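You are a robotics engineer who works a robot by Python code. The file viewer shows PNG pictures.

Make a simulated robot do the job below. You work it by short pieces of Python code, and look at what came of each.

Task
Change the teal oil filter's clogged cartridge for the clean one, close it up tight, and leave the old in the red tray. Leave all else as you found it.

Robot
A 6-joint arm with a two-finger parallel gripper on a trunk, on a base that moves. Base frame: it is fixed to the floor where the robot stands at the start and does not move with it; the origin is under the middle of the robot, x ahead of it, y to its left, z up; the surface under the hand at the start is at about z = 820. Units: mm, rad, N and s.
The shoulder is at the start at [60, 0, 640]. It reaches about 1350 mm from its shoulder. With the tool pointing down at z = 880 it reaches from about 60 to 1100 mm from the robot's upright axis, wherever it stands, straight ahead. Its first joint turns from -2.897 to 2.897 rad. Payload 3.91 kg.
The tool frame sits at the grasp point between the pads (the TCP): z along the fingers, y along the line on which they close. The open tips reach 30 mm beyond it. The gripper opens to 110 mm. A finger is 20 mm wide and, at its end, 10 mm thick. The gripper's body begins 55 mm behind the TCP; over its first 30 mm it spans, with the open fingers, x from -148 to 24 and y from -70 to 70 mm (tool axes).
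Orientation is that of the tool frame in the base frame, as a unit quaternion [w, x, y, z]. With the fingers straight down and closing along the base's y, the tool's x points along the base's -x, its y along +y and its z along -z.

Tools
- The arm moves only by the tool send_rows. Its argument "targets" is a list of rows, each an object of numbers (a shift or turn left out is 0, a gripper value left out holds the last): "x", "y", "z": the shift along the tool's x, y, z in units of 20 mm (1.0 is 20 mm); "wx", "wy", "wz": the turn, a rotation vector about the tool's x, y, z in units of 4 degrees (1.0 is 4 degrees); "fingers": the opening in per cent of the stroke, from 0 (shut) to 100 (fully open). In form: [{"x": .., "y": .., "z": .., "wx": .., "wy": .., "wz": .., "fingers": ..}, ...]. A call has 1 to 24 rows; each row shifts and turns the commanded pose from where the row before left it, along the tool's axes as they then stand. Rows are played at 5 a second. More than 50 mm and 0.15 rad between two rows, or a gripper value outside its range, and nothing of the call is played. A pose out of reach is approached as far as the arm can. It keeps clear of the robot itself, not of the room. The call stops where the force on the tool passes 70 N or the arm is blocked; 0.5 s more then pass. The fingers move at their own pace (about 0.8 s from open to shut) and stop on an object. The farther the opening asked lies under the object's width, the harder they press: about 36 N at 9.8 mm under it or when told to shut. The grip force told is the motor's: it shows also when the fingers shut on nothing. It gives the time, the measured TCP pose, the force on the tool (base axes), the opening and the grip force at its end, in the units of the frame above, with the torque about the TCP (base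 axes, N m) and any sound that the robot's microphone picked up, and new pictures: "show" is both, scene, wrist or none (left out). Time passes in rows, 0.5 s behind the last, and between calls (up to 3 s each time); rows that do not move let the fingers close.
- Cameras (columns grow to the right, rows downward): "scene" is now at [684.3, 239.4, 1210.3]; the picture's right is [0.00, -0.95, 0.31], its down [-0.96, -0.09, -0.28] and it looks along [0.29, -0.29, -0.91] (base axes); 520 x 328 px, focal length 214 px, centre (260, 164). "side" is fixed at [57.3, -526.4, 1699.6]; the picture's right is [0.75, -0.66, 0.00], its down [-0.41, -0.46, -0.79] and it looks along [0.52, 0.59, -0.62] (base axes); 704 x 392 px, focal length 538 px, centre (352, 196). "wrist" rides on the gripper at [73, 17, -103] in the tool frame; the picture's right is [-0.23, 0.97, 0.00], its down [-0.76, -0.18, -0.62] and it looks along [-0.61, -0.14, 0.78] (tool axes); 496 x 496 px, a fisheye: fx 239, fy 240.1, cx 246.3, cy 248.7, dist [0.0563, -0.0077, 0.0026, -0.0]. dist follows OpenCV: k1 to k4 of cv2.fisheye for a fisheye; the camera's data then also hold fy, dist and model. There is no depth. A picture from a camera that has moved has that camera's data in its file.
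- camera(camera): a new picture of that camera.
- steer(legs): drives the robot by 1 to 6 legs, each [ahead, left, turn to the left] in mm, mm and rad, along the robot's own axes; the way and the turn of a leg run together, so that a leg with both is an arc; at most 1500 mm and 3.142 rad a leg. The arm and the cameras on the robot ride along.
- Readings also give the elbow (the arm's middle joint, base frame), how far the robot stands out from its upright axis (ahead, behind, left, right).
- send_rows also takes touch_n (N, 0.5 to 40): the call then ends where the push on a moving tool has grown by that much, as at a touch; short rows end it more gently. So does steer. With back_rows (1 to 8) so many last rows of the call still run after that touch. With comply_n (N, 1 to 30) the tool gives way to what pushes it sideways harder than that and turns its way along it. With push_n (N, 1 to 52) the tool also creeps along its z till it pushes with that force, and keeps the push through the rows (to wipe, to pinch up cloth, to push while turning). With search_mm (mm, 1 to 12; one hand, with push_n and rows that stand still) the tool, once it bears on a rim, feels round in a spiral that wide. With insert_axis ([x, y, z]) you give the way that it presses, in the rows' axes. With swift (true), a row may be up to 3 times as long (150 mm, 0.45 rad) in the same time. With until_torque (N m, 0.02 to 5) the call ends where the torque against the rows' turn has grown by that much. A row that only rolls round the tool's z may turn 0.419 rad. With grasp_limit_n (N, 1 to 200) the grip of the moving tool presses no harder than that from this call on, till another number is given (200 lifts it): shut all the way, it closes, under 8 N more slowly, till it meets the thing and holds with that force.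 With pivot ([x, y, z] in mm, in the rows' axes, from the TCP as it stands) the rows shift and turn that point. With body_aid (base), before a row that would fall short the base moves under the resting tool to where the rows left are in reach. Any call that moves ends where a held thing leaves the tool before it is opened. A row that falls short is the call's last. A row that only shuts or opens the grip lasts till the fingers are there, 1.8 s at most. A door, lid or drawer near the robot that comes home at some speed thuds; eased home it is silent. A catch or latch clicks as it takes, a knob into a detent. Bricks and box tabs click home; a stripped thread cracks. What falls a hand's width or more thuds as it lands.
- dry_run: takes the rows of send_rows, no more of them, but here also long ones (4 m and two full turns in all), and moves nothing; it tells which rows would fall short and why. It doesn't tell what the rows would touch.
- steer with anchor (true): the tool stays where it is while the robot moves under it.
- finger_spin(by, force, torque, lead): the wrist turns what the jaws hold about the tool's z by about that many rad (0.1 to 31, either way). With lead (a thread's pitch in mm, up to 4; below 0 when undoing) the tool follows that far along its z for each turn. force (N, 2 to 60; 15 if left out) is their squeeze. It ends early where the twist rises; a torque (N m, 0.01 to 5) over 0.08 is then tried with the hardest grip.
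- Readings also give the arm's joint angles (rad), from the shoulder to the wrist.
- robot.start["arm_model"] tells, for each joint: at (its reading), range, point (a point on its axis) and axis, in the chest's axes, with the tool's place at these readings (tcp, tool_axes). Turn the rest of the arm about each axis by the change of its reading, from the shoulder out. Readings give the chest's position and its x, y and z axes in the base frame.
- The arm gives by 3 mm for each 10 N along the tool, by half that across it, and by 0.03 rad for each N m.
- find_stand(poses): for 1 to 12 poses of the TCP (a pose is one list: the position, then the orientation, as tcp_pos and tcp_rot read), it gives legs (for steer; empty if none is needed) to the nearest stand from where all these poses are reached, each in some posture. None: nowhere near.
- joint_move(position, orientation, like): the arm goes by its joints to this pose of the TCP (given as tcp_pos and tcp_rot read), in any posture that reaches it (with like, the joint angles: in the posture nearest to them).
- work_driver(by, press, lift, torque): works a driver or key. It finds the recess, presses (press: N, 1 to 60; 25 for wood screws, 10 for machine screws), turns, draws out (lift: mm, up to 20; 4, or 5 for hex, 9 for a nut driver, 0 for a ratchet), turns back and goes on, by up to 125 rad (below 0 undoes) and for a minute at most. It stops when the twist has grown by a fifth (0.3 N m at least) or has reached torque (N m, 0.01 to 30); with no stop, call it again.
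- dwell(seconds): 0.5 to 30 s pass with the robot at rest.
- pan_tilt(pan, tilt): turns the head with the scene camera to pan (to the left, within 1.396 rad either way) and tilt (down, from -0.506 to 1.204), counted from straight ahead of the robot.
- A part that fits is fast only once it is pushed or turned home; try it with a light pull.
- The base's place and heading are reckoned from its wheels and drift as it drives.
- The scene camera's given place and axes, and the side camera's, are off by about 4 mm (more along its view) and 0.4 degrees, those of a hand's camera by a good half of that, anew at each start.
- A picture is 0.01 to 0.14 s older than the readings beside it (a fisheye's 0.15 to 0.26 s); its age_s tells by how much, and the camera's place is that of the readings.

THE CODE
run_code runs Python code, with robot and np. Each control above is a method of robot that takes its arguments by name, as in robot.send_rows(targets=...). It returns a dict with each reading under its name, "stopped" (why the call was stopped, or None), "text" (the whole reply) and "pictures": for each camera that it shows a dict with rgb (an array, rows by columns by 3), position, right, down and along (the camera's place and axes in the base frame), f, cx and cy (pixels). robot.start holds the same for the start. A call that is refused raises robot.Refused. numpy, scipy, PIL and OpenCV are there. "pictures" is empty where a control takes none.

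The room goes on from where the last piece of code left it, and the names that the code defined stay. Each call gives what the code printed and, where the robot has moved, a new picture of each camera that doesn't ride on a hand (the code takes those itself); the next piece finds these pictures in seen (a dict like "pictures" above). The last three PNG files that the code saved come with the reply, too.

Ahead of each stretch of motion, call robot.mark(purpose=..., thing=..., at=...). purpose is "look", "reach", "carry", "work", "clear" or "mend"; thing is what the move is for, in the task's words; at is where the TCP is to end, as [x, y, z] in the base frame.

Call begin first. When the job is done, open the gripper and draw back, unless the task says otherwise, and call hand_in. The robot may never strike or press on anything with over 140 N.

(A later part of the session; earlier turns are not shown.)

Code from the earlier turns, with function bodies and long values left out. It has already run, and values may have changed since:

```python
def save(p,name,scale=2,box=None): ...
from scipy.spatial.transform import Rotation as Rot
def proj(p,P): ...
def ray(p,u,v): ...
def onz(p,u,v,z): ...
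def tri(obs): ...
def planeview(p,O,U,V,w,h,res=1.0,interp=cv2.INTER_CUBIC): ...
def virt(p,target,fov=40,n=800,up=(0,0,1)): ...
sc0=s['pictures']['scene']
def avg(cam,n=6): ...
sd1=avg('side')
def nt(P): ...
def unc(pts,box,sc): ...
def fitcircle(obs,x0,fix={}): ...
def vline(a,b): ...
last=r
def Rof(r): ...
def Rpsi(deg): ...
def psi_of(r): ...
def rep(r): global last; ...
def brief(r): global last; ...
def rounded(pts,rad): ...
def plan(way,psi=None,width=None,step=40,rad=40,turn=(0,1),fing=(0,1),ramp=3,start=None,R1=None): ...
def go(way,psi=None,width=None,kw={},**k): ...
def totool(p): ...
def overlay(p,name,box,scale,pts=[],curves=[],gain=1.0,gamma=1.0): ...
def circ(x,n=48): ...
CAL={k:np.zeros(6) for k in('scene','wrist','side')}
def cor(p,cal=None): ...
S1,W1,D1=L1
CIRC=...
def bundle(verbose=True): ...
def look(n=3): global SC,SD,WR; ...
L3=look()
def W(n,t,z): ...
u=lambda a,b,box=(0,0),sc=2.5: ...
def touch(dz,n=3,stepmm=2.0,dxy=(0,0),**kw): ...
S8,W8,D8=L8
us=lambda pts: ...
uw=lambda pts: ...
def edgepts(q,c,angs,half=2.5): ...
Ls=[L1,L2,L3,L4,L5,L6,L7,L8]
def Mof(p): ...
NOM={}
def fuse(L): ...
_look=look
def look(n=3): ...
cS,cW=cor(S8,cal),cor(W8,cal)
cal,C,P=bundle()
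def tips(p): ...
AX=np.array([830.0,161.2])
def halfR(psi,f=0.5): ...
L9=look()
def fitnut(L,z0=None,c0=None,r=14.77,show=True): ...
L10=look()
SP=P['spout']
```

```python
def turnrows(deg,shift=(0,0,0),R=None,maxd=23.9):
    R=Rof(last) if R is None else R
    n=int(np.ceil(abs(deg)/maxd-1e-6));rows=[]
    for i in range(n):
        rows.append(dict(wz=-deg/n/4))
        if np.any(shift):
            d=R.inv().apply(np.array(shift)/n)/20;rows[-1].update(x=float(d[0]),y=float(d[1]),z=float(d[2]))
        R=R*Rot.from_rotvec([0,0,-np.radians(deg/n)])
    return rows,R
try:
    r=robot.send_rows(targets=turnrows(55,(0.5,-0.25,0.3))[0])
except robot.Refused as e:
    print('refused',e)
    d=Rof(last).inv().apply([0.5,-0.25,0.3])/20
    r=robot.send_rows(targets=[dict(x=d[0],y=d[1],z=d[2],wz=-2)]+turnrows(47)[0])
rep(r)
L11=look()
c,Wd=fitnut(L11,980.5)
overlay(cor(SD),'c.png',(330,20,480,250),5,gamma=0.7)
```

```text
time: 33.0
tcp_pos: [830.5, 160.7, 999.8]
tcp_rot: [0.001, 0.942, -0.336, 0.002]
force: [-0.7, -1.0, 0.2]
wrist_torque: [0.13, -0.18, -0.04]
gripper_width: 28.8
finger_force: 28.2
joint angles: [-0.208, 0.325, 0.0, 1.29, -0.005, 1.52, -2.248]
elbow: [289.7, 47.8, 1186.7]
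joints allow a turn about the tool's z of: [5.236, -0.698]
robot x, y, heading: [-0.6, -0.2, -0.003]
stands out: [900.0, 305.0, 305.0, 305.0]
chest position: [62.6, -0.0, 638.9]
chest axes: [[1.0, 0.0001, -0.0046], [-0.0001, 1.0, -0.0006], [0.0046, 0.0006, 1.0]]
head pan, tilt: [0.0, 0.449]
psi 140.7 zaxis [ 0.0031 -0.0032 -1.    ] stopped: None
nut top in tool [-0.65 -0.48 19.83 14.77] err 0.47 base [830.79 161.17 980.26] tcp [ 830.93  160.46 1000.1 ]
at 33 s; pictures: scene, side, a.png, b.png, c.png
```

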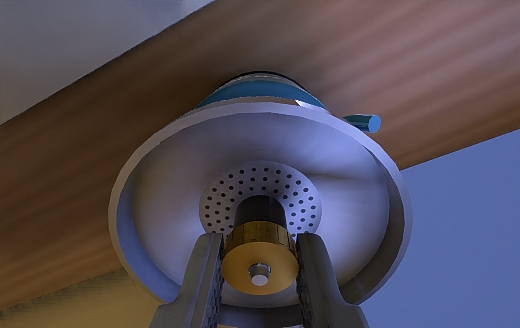

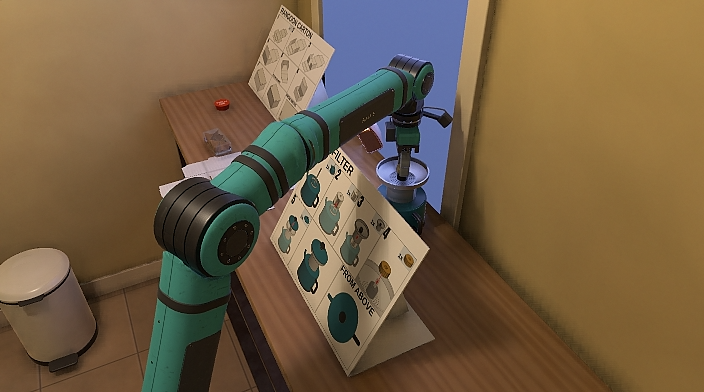

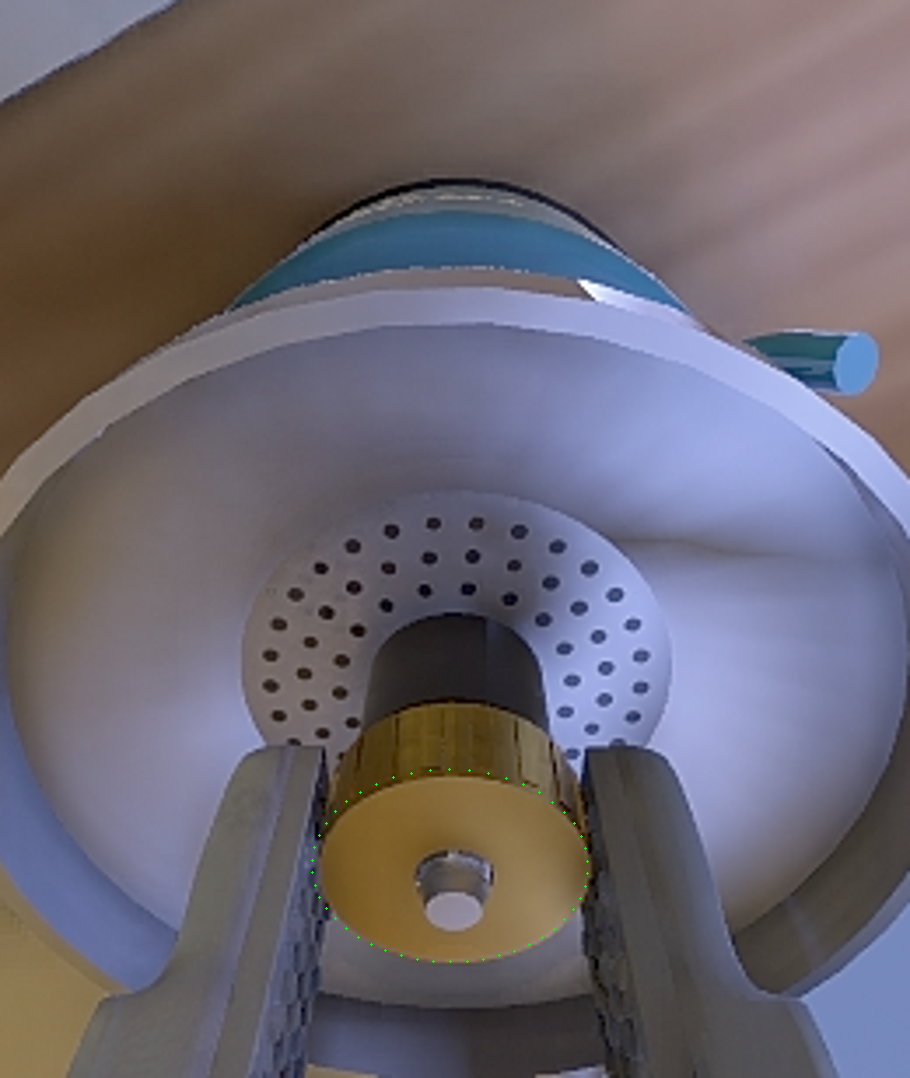

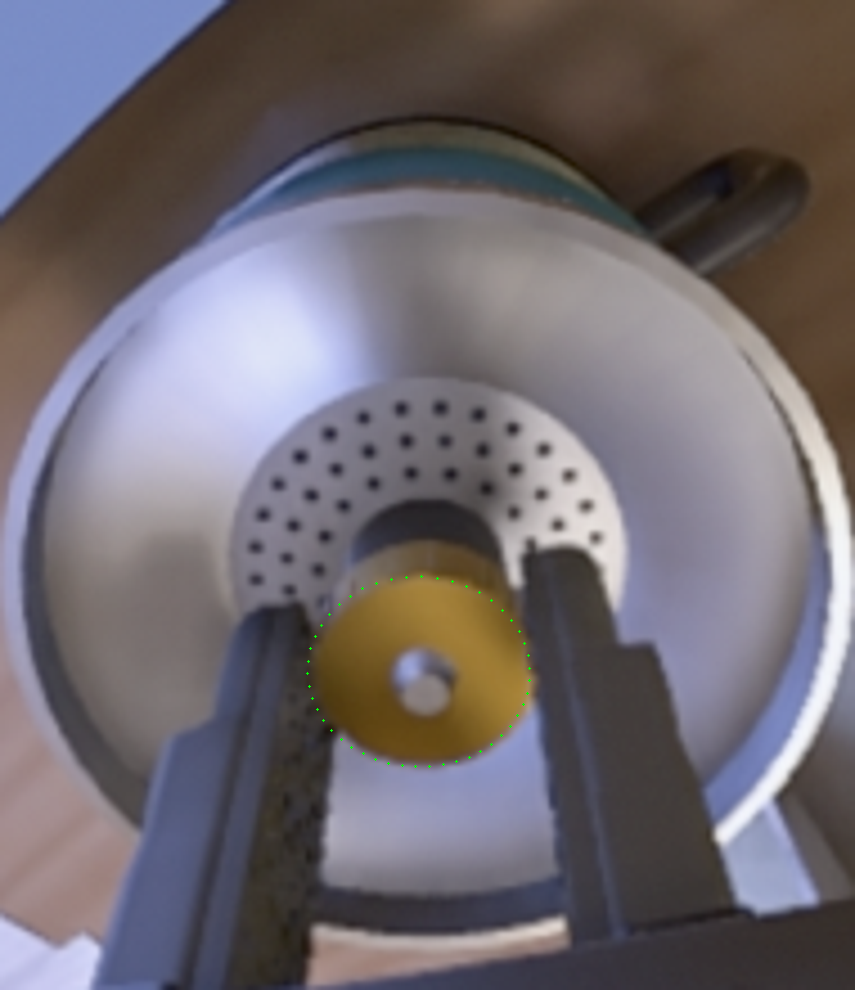

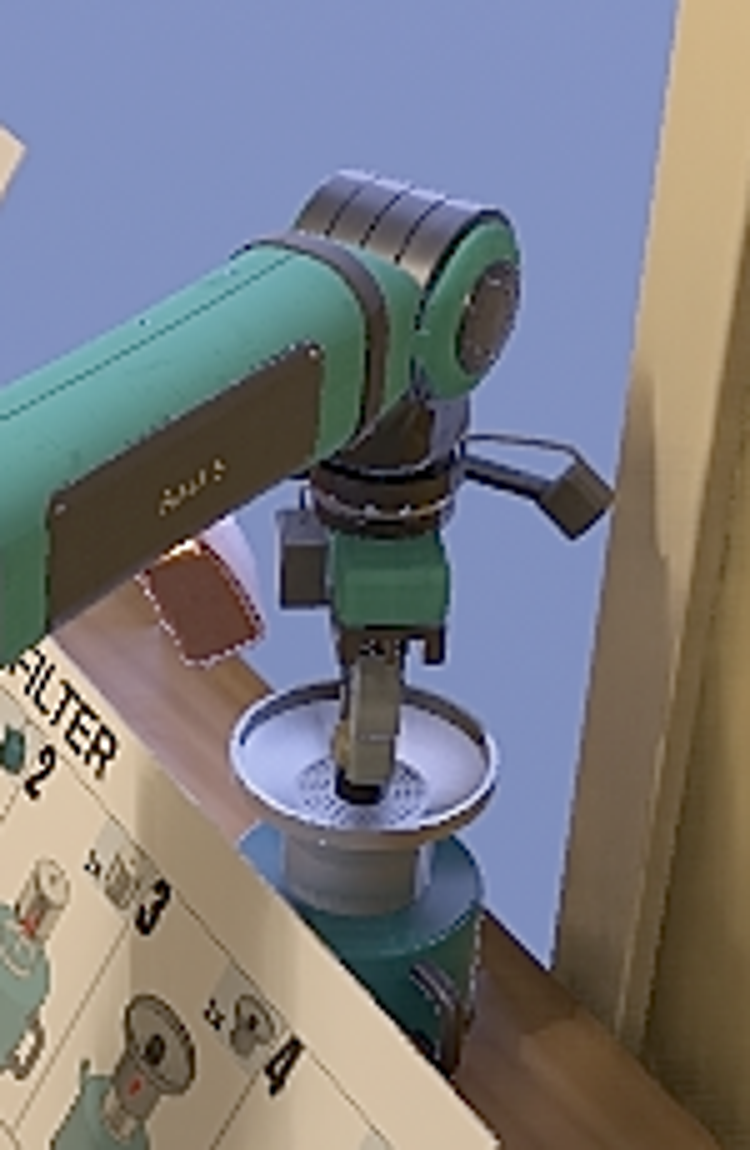

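```python
TURNED=95.
def stroke(deg,rise,dxy=(0,0),pre=0,grip=20,**kw):
    global TURNED
    back,R=turnrows(-deg,(dxy[0],dxy[1],pre));fw,R=turnrows(deg,(0,0,rise),R)
    rows=[dict(fingers=38/1.1)]+back+[dict(z=0),dict(fingers=0)]+fw
    r=brief(robot.send_rows(targets=rows,grasp_limit_n=grip,**kw));TURNED+=deg
    return r
LOG=[]
for i in range(3):
    r=stroke(95,0.55)
    L=look(2);c,Wd=fitnut(L,c0=c,show=(i==2));LOG.append((TURNED,Wd,L))
    if r['stopped'] or np.linalg.norm(r['force'])>7: break
```

```text
t 36.9 pos [829.8, 161.9, 1000.0] psi 140.7 z [ 0.0019 -0.0007] F [-2.5, 0.8, 0.6] M [0.07, -0.02, 0.0] w 29.2 ff 17.2 stop None ["joints allow a turn about the tool's z of: [5.236, -0.698]"]
nut top in tool [ 0.29 -0.4  19.83 14.77] err 0.58 base [830.88 162.07 980.68] tcp [ 830.41  161.95 1000.51]
t 40.7 pos [829.7, 162.0, 1000.1] psi 141.1 z [ 0. -0.] F [-4.2, 1.3, 0.5] M [0.09, 0.02, -0.02] w 29.0 ff 17.3 stop None ["joints allow a turn about the tool's z of: [5.236, -0.698]"]
nut top in tool [ 0.4  -0.39 19.56 14.77] err 0.61 base [831.2  161.76 981.41] tcp [ 830.67  161.73 1000.97]
t 45.5 pos [831.9, 160.9, 1001.5] psi 140.8 z [ 0.0031 -0.0032] F [0.2, 1.5, 2.3] M [0.03, -0.06, -0.01] w 28.5 ff 17.5 stop None ["joints allow a turn about the tool's z of: [5.236, -0.698]"]
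nut top in tool [-0.11 -0.4  19.97 14.77] err 0.61 base [831.37 161.58 981.77] tcp [ 831.15  161.25 1001.74]
at 46 s; pictures: scene, side, a.png, b.png
```

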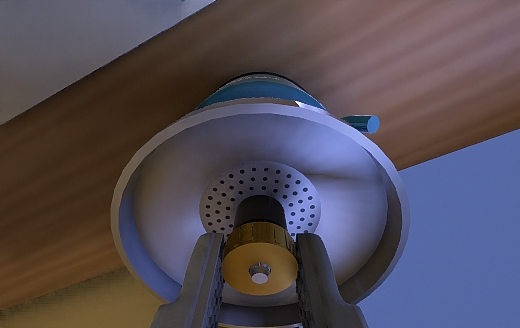

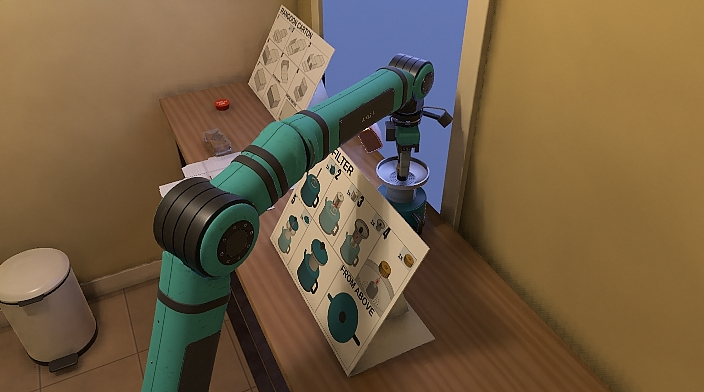

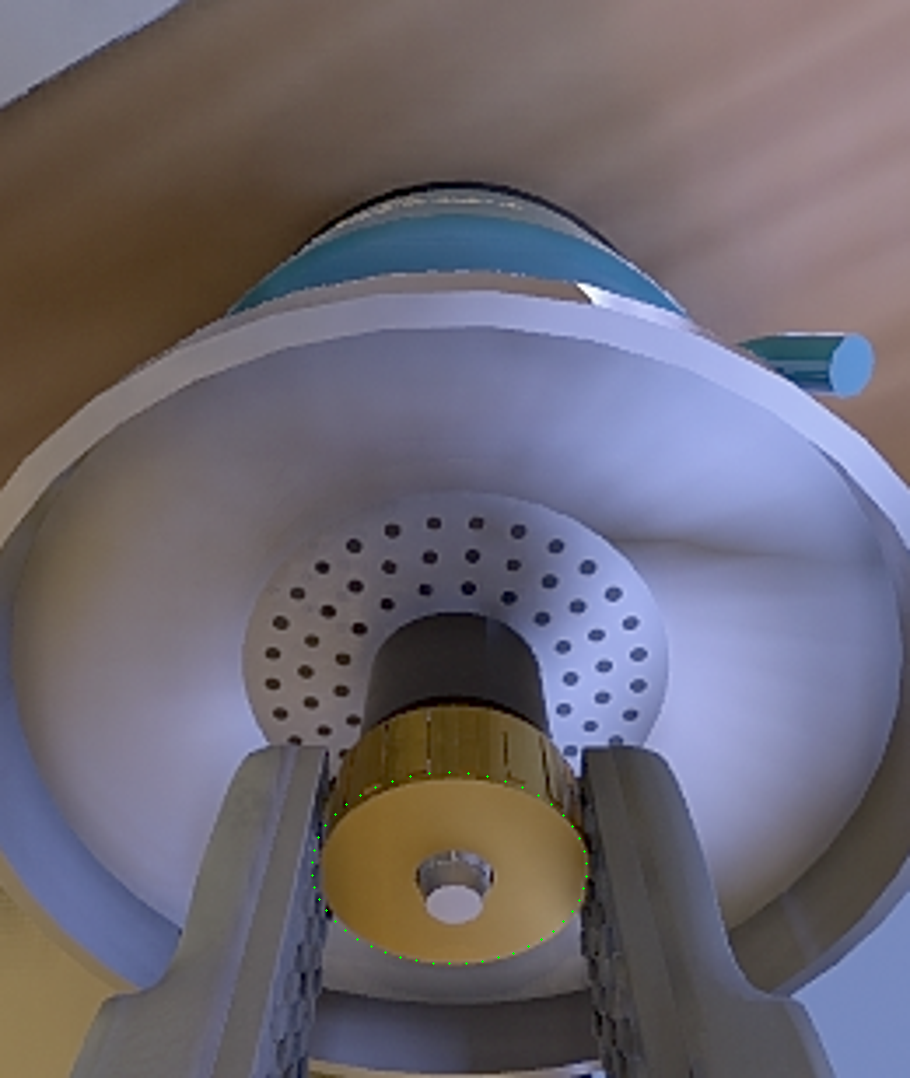

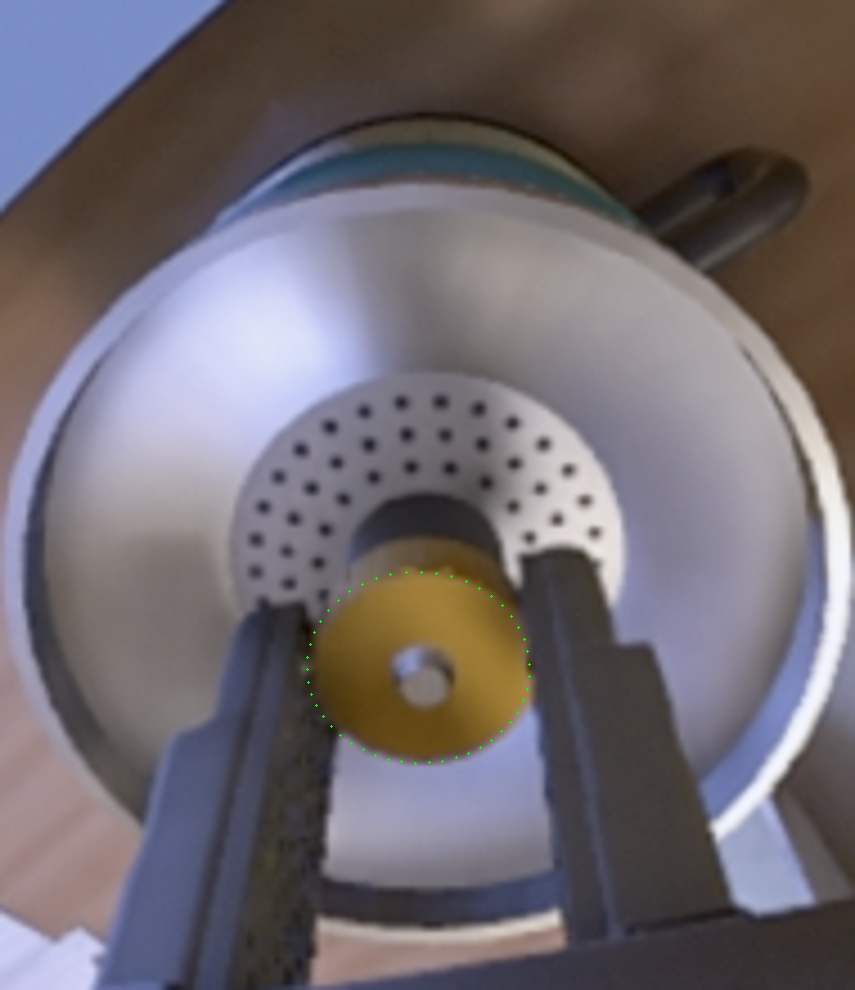

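```python
def expect(): return 979.75+2.0*TURNED/360
pre=0
for i in range(5):
    r=stroke(95,0.53+1.5,pre=pre);pre=-1.5
    L=look(2);c,Wd=fitnut(L,c0=c,show=False);LOG.append((TURNED,Wd,L));print('   turned',TURNED,'excess %.2f'%(Wd[2]-expect()))
    if r['stopped'] or np.linalg.norm(r['force'])>9 or Wd[2]-expect()>0.8 or 'sound' in r['text']: break
c,Wd=fitnut(L,c0=c)
```

```text
t 49.7 pos [830.9, 160.7, 1003.3] psi 141.1 z [ 0.0019 -0.0007] F [-2.5, -0.5, -4.0] M [0.06, -0.06, -0.07] w 28.5 ff 21.4 stop None ["joints allow a turn about the tool's z of: [5.236, -0.698]"]
nut top in tool [ 0.13 -0.38 20.4  14.77] err 0.59 base [830.99 161.53 982.15] tcp [ 830.59  161.33 1002.55]
   turned 475.0 excess -0.24
t 54.0 pos [830.9, 160.8, 1002.8] psi 140.8 z [ 0.0019 -0.0007] F [-2.5, -0.5, -5.5] M [0.02, 0.04, -0.05] w 29.2 ff 17.6 stop None ["joints allow a turn about the tool's z of: [5.236, -0.698]"]
nut top in tool [ 0.18 -0.39 19.63 14.77] err 0.56 base [831.01 161.61 982.47] tcp [ 830.6   161.43 1002.11]
   turned 570.0 excess -0.44
t 58.5 pos [830.9, 160.7, 1003.1] psi 141.0 z [ 0.0031 -0.0032] F [1.5, 0.5, -5.4] M [0.04, -0.08, -0.02] w 29.1 ff 17.3 stop None ["joints allow a turn about the tool's z of: [5.236, -0.698]"]
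nut top in tool [ 0.1  -0.42 19.59 14.77] err 0.60 base [831.5  161.47 983.04] tcp [ 831.1   161.26 1002.63]
   turned 665.0 excess -0.41
t 62.8 pos [831.4, 160.6, 1003.3] psi 140.7 z [ 0.0031 -0.0032] F [2.4, 1.1, -2.7] M [0.01, -0.07, -0.02] w 29.1 ff 17.2 stop None ["joints allow a turn about the tool's z of: [5.236, -0.698]"]
nut top in tool [ 0.01 -0.43 20.39 14.77] err 0.60 base [831.68 161.37 982.78] tcp [ 831.34  161.1  1003.17]
   turned 760.0 excess -1.19
t 66.8 pos [831.5, 160.5, 1003.3] psi 140.8 z [ 0.0012 -0.0026] F [1.0, 1.5, -1.9] M [0.02, -0.05, -0.03] w 29.1 ff 17.7 stop None ["joints allow a turn about the tool's z of: [5.236, -0.698]"]
nut top in tool [ 0.03 -0.41 20.02 14.77] err 0.57 base [831.26 161.42 983.18] tcp [ 830.96  161.14 1003.2 ]
   turned 855.0 excess -1.32
nut top in tool [ 0.01 -0.43 20.02 14.77] err 0.58 base [831.25 161.44 983.19] tcp [ 830.96  161.14 1003.2 ]
at 67 s; pictures: scene, side, a.png, b.png
```

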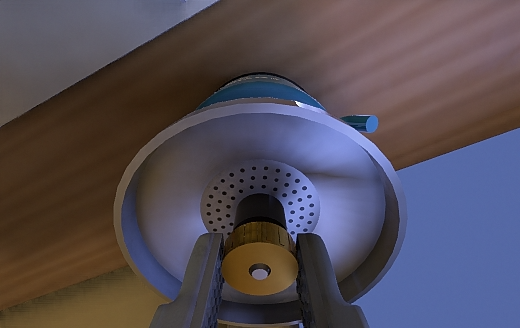

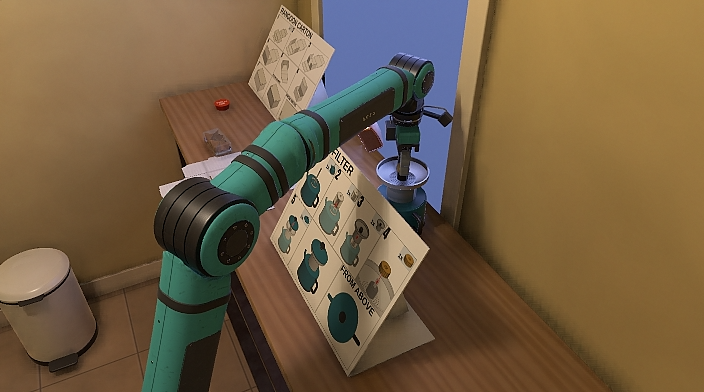

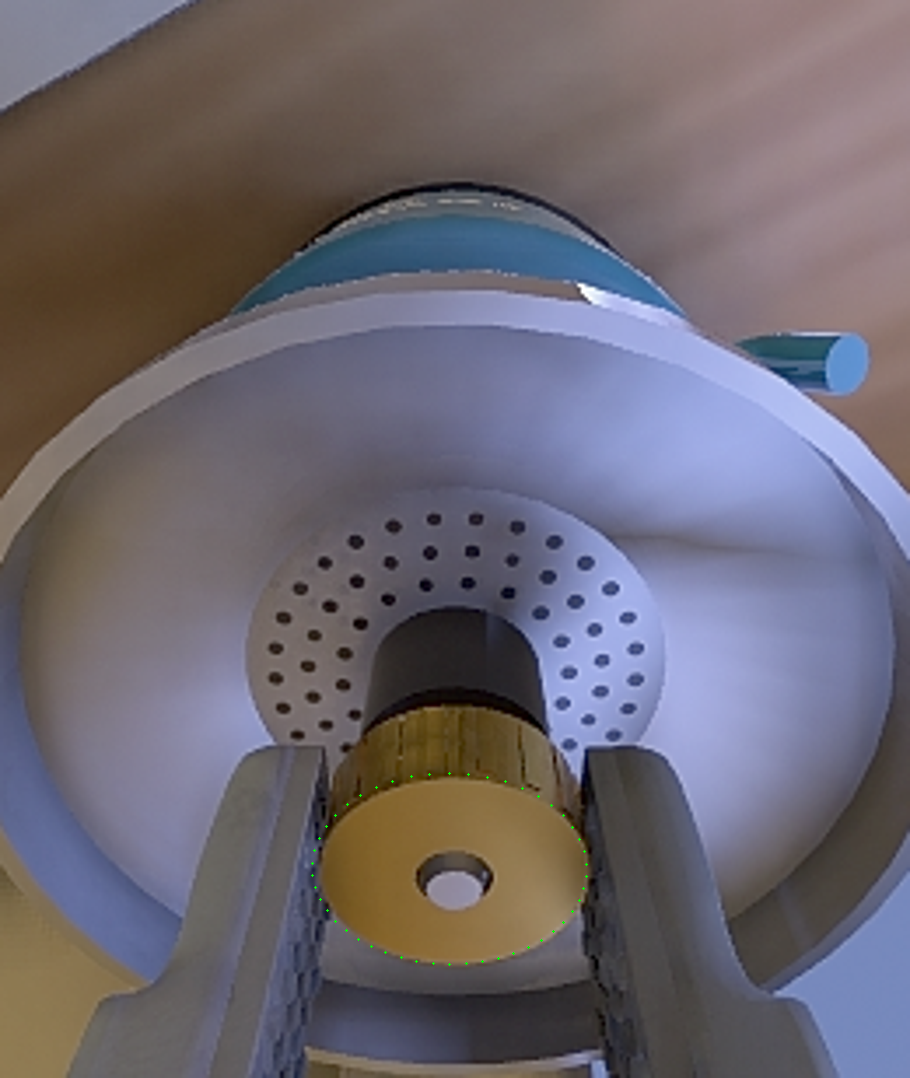

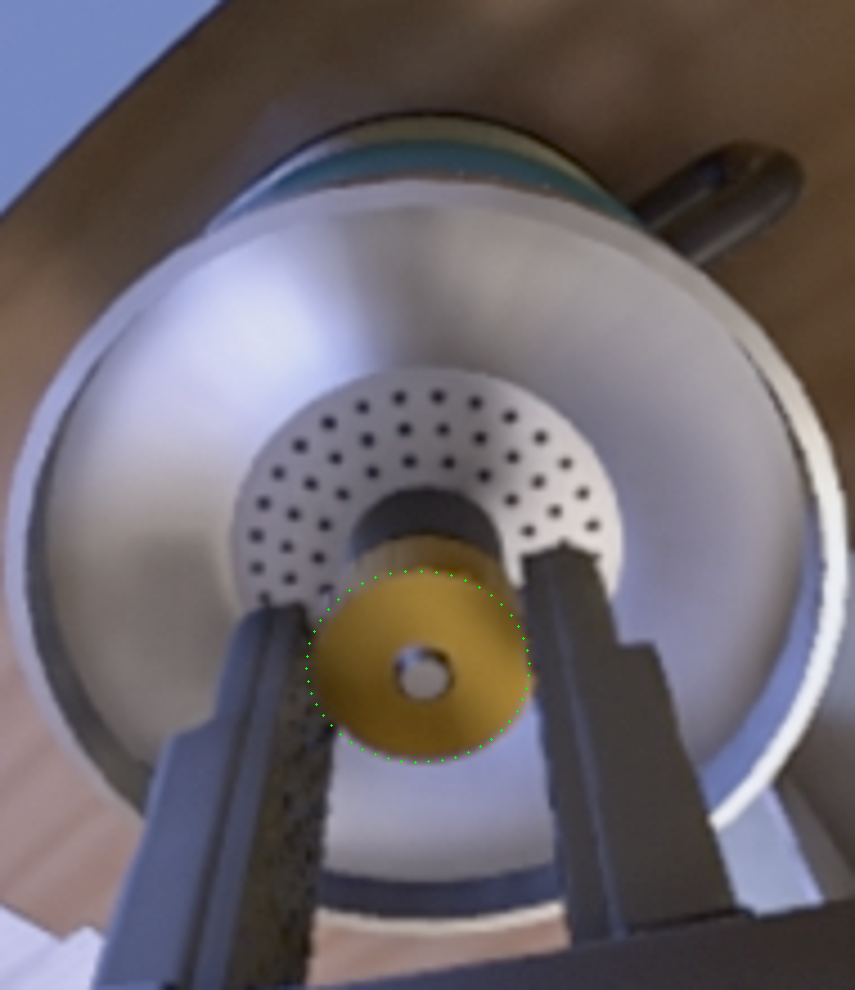

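```python
def expect(): return 979.9+1.45*TURNED/360
for i in range(6):
    fz=last['force'][2]
    r=stroke(95,2.4 if fz>-3 else 2.0,pre=-1.3)
    L=look(2);c,Wd=fitnut(L,c0=c,show=False);LOG.append((TURNED,Wd,L));print('   turned',TURNED,'excess %.2f'%(Wd[2]-expect()))
    if r['stopped'] or np.linalg.norm(r['force'])>9 or Wd[2]-expect()>0.8 or 'sound' in r['text'] or r['force'][2]>-1.2: break
c,Wd=fitnut(L,c0=c)
```

```text
t 70.5 pos [830.6, 161.0, 1005.0] psi 140.8 z [ 0.0012 -0.0026] F [1.4, 1.5, -3.5] M [0.01, -0.03, -0.07] w 28.5 ff 17.1 stop None ["joints allow a turn about the tool's z of: [5.236, -0.698]"]
nut top in tool [ 0.39 -0.56 21.22 14.77] err 0.58 base [831.49 161.47 983.71] tcp [ 830.82  161.32 1004.93]
   turned 950.0 excess -0.01
t 74.9 pos [830.6, 160.2, 1004.9] psi 141.0 z [ 0.0038 -0.0013] F [-0.4, 1.3, -3.5] M [0.06, -0.04, -0.03] w 28.5 ff 17.6 stop None ["joints allow a turn about the tool's z of: [5.236, -0.698]"]
nut top in tool [-0.21 -0.39 21.76 14.77] err 0.57 base [831.11 161.09 983.52] tcp [ 830.96  160.67 1005.28]
   turned 1045.0 excess -0.59
t 79.4 pos [830.4, 160.7, 1005.9] psi 140.8 z [ 0.0057 -0.002 ] F [1.5, 1.8, -1.4] M [0.03, -0.06, -0.02] w 29.0 ff 17.9 stop None ["joints allow a turn about the tool's z of: [5.236, -0.698]"]
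nut top in tool [ 0.23 -0.4  22.47 14.77] err 0.61 base [831.01 161.26 984.01] tcp [ 830.48  161.13 1006.48]
   turned 1140.0 excess -0.49
t 83.0 pos [830.6, 160.7, 1005.6] psi 140.7 z [ 0.0019 -0.0007] F [-2.7, -0.8, -5.7] M [0.01, 0.02, 0.01] w 29.2 ff 17.3 stop None ["joints allow a turn about the tool's z of: [5.236, -0.698]"]
nut top in tool [ 0.09 -0.37 21.9  14.77] err 0.57 base [831.29 161.56 984.33] tcp [ 830.97  161.34 1006.24]
   turned 1235.0 excess -0.54
t 87.4 pos [831.0, 161.6, 1008.7] psi 140.7 z [ 0.0024 -0.0051] F [2.7, -1.5, -3.7] M [0.0, -0.05, -0.01] w 29.2 ff 17.6 stop None ["joints allow a turn about the tool's z of: [5.236, -0.698]"]
nut top in tool [-0.52  0.03 23.11 14.77] err 0.53 base [830.74 161.51 985.71] tcp [ 831.1   161.29 1008.83]
   turned 1330.0 excess 0.45
t 91.8 pos [831.3, 161.0, 1008.7] psi 140.8 z [ 0.005  -0.0039] F [4.4, 0.5, -3.8] M [0.0, -0.06, -0.06] w 29.0 ff 17.7 stop None ["joints allow a turn about the tool's z of: [5.236, -0.698]"]
nut top in tool [-0.46 -0.48 24.07 14.77] err 0.61 base [831.27 161.46 985.17] tcp [ 831.21  160.88 1009.24]
   turned 1425.0 excess -0.47
nut top in tool [-0.54 -0.37 24.1  14.77] err 0.61 base [831.14 161.42 985.13] tcp [ 831.21  160.88 1009.24]
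at 92 s; pictures: scene, side, a.png, b.png
```

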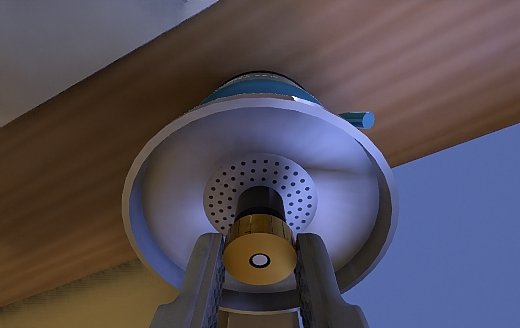

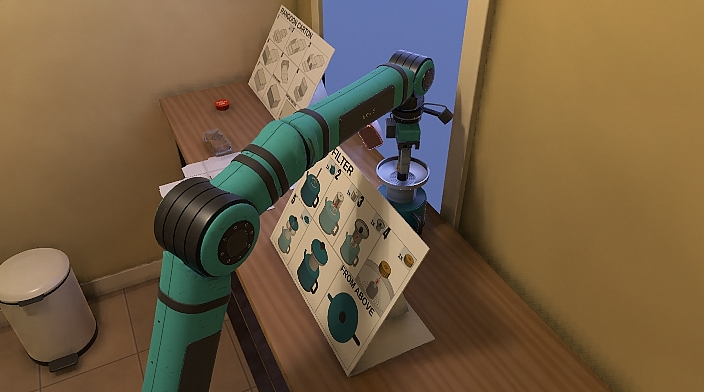

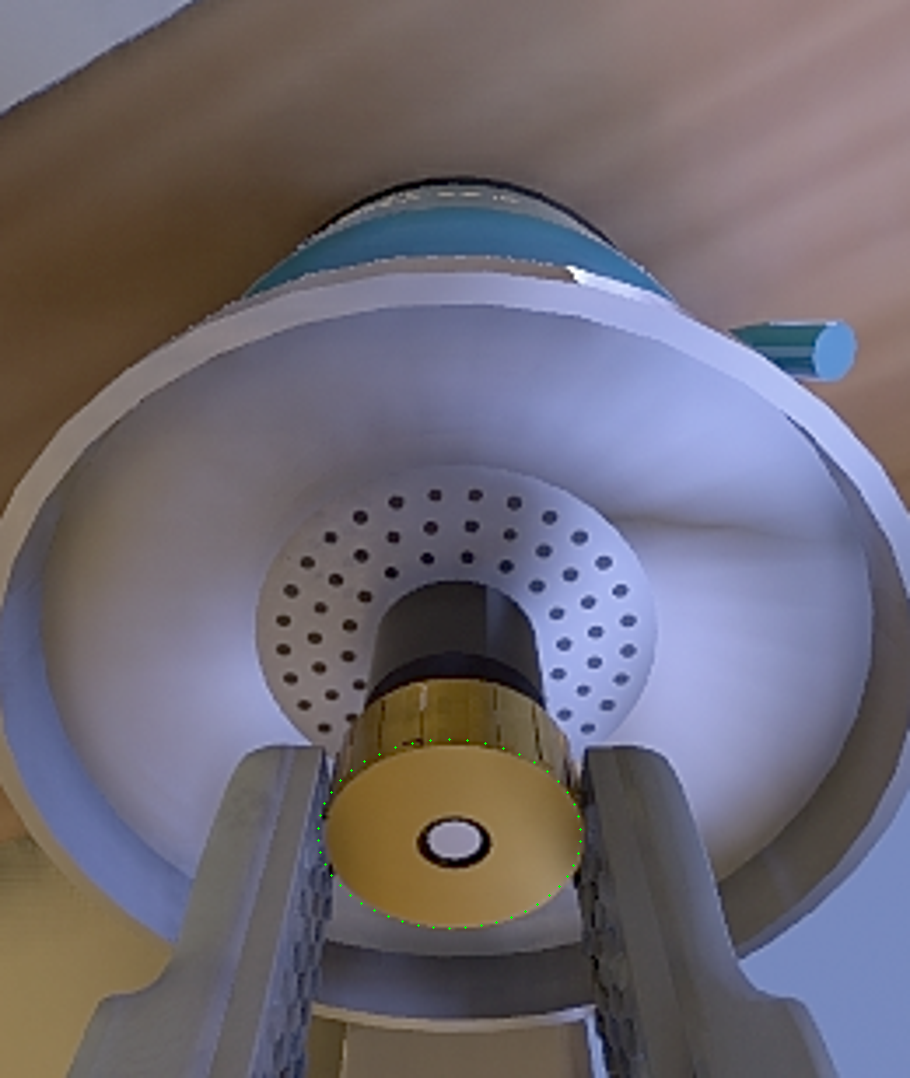

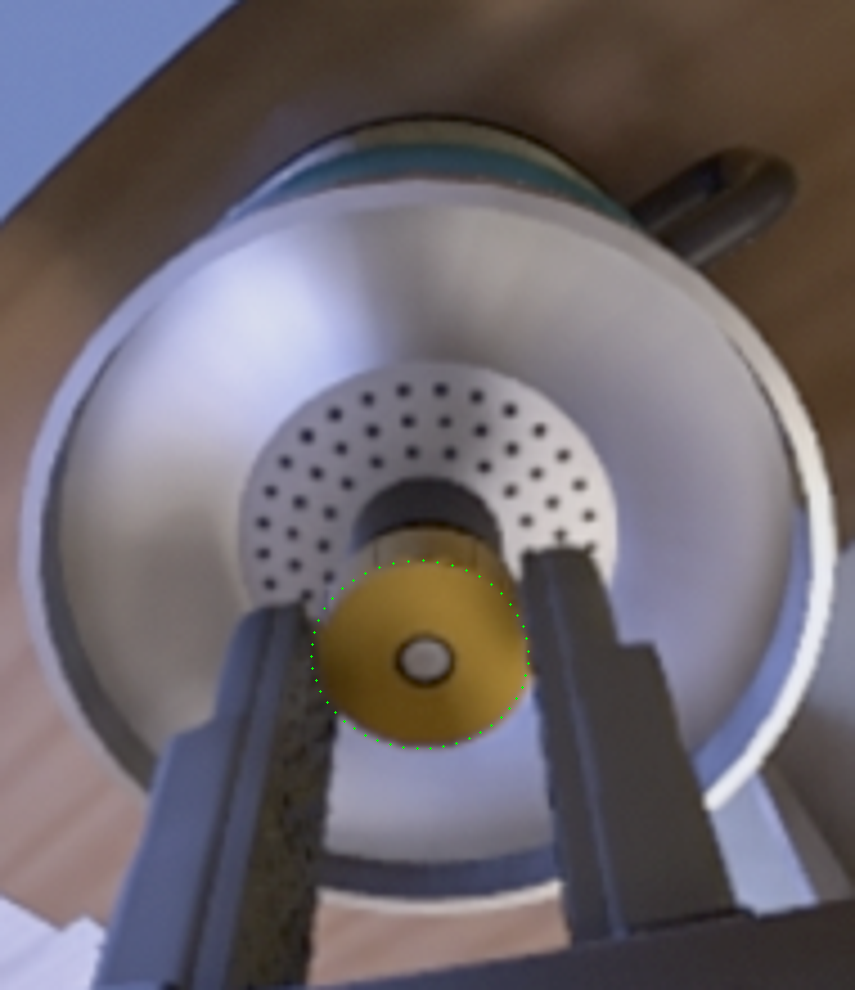

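```python
def expect(): return 980.2+1.27*TURNED/360
for i in range(7):
    r=stroke(95,2.2,pre=-1.85-0.7*(c[2]-20),dxy=0.06*np.array(last['force'][:2]))
    L=look(2);c[2]=0.3*c[2]+0.7*20;c,Wd=fitnut(L,c0=c,show=False);LOG.append((TURNED,Wd,L));print('   turned',TURNED,'excess %.2f'%(Wd[2]-expect()))
    if r['stopped'] or np.linalg.norm(r['force'])>9 or Wd[2]-expect()>1.0 or 'sound' in r['text'] or (r['force'][2]>-1.2 and i>0): break
c,Wd=fitnut(L,c0=c)
```

```text
t 96.1 pos [830.2, 161.0, 1007.4] psi 140.7 z [-0.0027 -0.0075] F [0.4, 0.9, -1.2] M [0.01, 0.01, 0.0] w 28.5 ff 17.6 stop None ["joints allow a turn about the tool's z of: [5.236, -0.698]"]
nut top in tool [ 0.26 -0.34 21.09 14.77] err 0.61 base [830.87 161.42 986.81] tcp [ 830.52  161.45 1007.9 ]
   turned 1520.0 excess 1.25
nut top in tool [ 0.25 -0.35 21.09 14.77] err 0.62 base [830.87 161.42 986.81] tcp [ 830.52  161.45 1007.9 ]
at 96 s; pictures: scene, side, a.png, b.png
```

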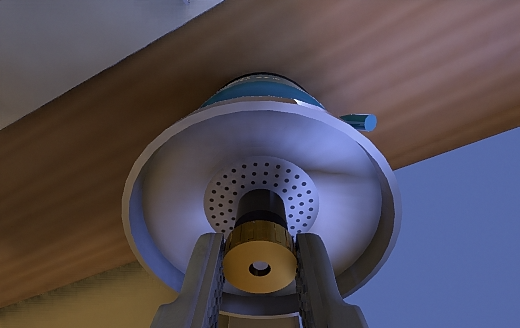

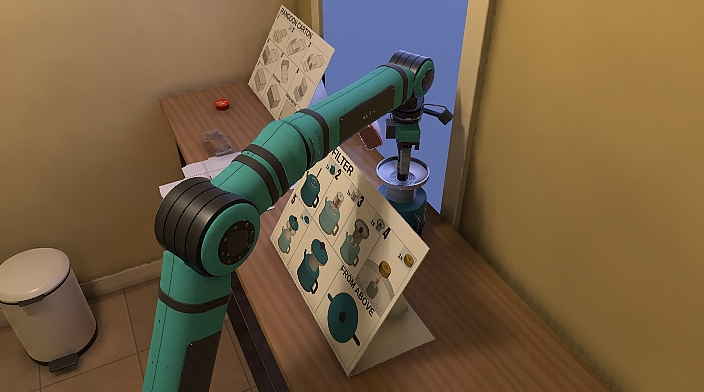

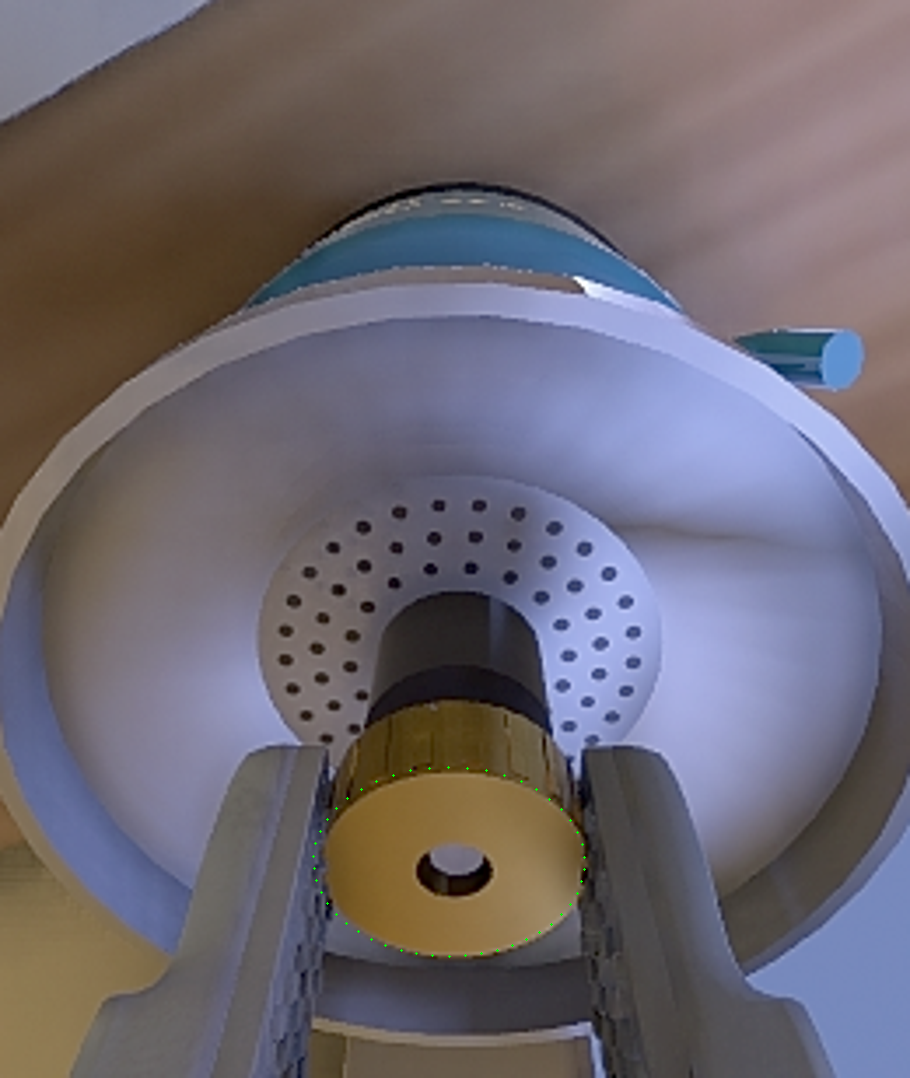

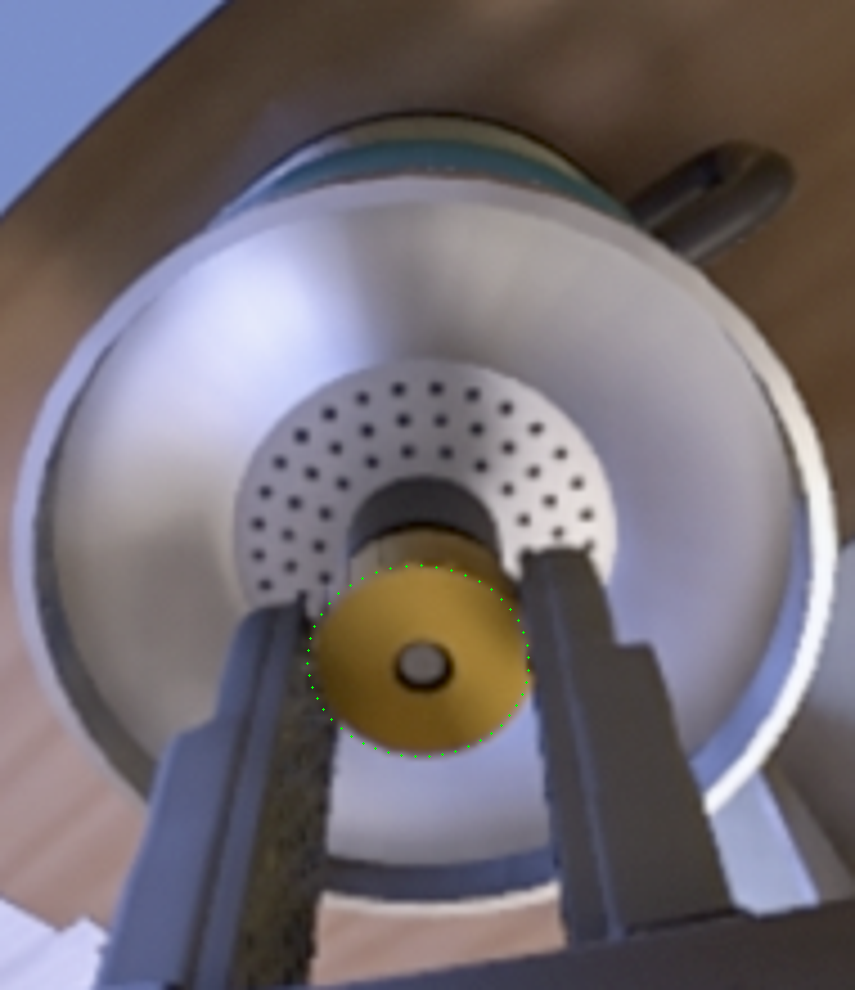

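```python
NUTSPOT=W(660,-210,0)
robot.mark(purpose="carry",thing="oil filter's brass nut",at=[float(NUTSPOT[0]),float(NUTSPOT[1]),863])
r=touch(22,5,3.0)
L12=look();c,Wd=fitnut(L12,c0=c)
```

```text
t 98.2 pos [831.1, 161.4, 1028.8] psi 140.7 z [-0.0027 -0.0075] F [-0.2, 0.2, -0.4] M [0.02, 0.0, -0.02] w 28.5 ff 17.7 stop None ["joints allow a turn about the tool's z of: [5.236, -0.698]"]
nut top in tool [ 0.24 -0.36 21.1  14.77] err 0.53 base [ 831.78  161.36 1007.96] tcp [ 831.45  161.37 1029.07]
at 98 s; pictures: scene, side, a.png, b.png
```

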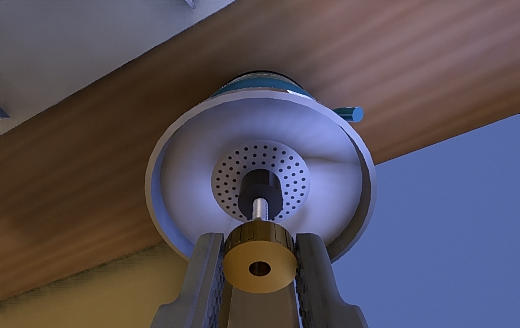

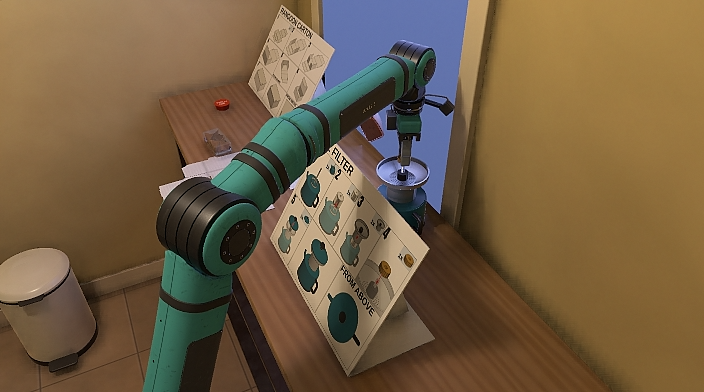

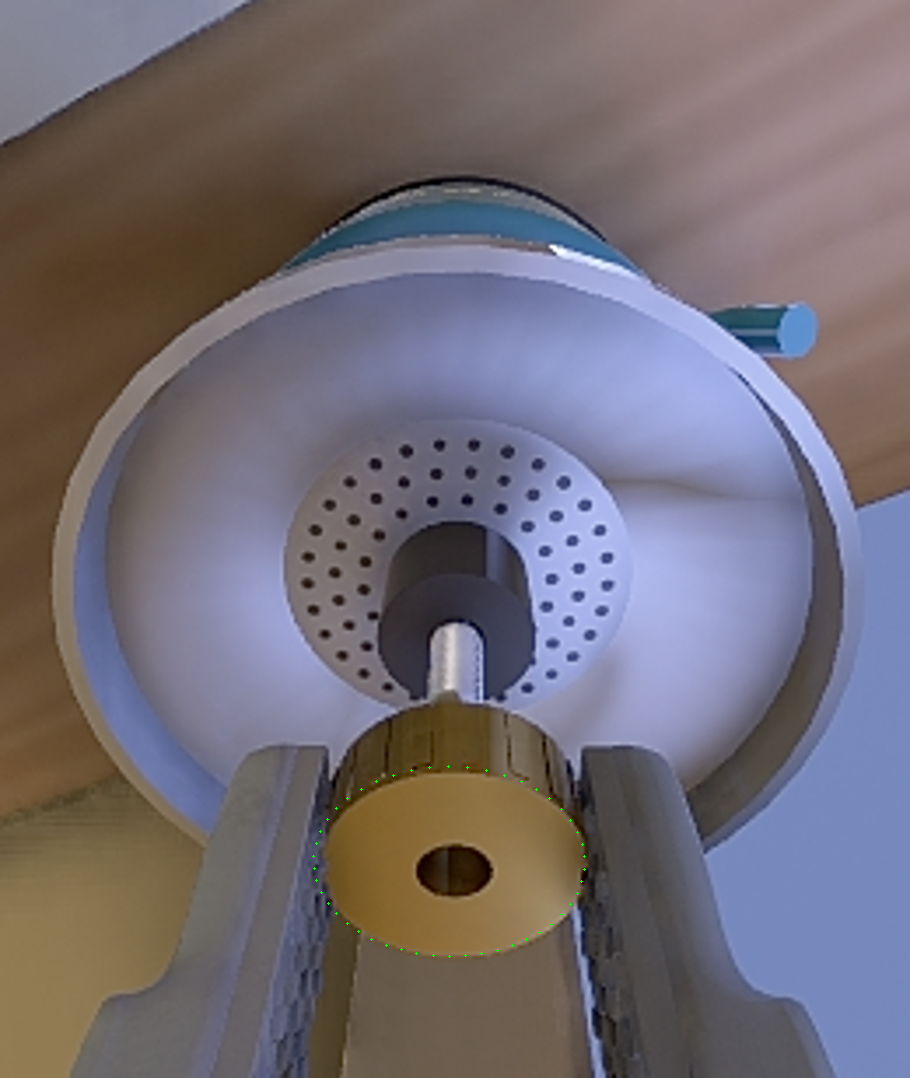

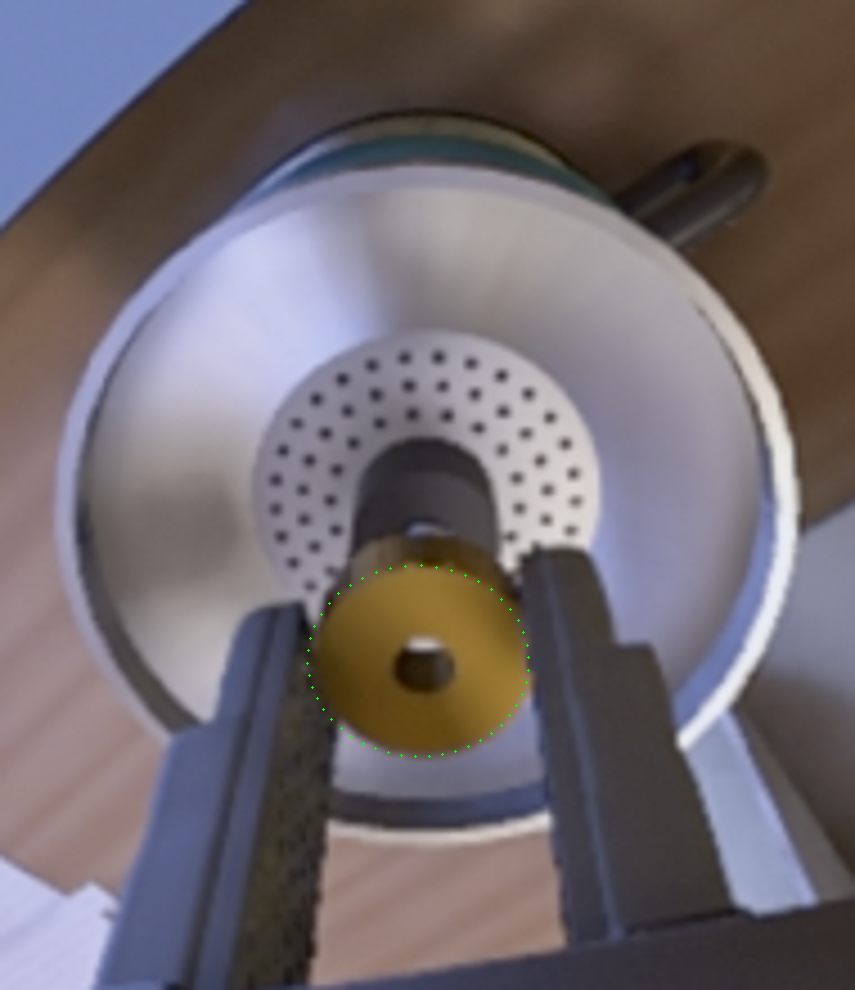

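```python
go([W(757,350,1060),W(735,100,1065),W(700,-110,1040),W(660,-210,960),W(660,-210,874)],psi=70,turn=(0.03,0.6),step=48,rad=[25,80,90,50])
touch(-20,3,2.0)
L13=look();c,Wd=fitnut(L13,c0=c,show=False)
overlay(cor(SC),'a.png',(0,0,520,328),2.5,gamma=0.6)
overlay(cor(WR),'b.png',(0,0,496,400),2.5,gamma=0.7)
```

```text
t 102.9 pos [584.1, -371.8, 871.2] psi 70.2 z [0.0049 0.0035] F [-0.2, 0.7, 0.0] M [-0.03, 0.0, 0.0] w 28.5 ff 17.6 stop None ["joints allow a turn about the tool's z of: [4.712, -1.047]"]
t 104.7 pos [585.0, -372.7, 865.2] psi 70.1 z [0.0054 0.0062] F [-1.1, -0.7, -0.5] M [0.03, 0.0, -0.03] w 28.5 ff 18.1 stop stopped in row 6: the force on the tool changed by as much as was asked; the commanded pose now lies on the row's line, as far along as the tool got ["joints allow a turn about the tool's z of: [4.712, -1.047]", "stopped in row 6: the force on the tool changed by as much as was asked; the commanded pose now lies on the row's line, as far along as the tool got"]
nut top in tool [ 0.16  0.2  21.04 14.77] err 0.55 base [ 585.17 -372.68  843.66] tcp [ 585.3  -372.71  864.7 ]
at 105 s; pictures: scene, side, a.png, b.png
```

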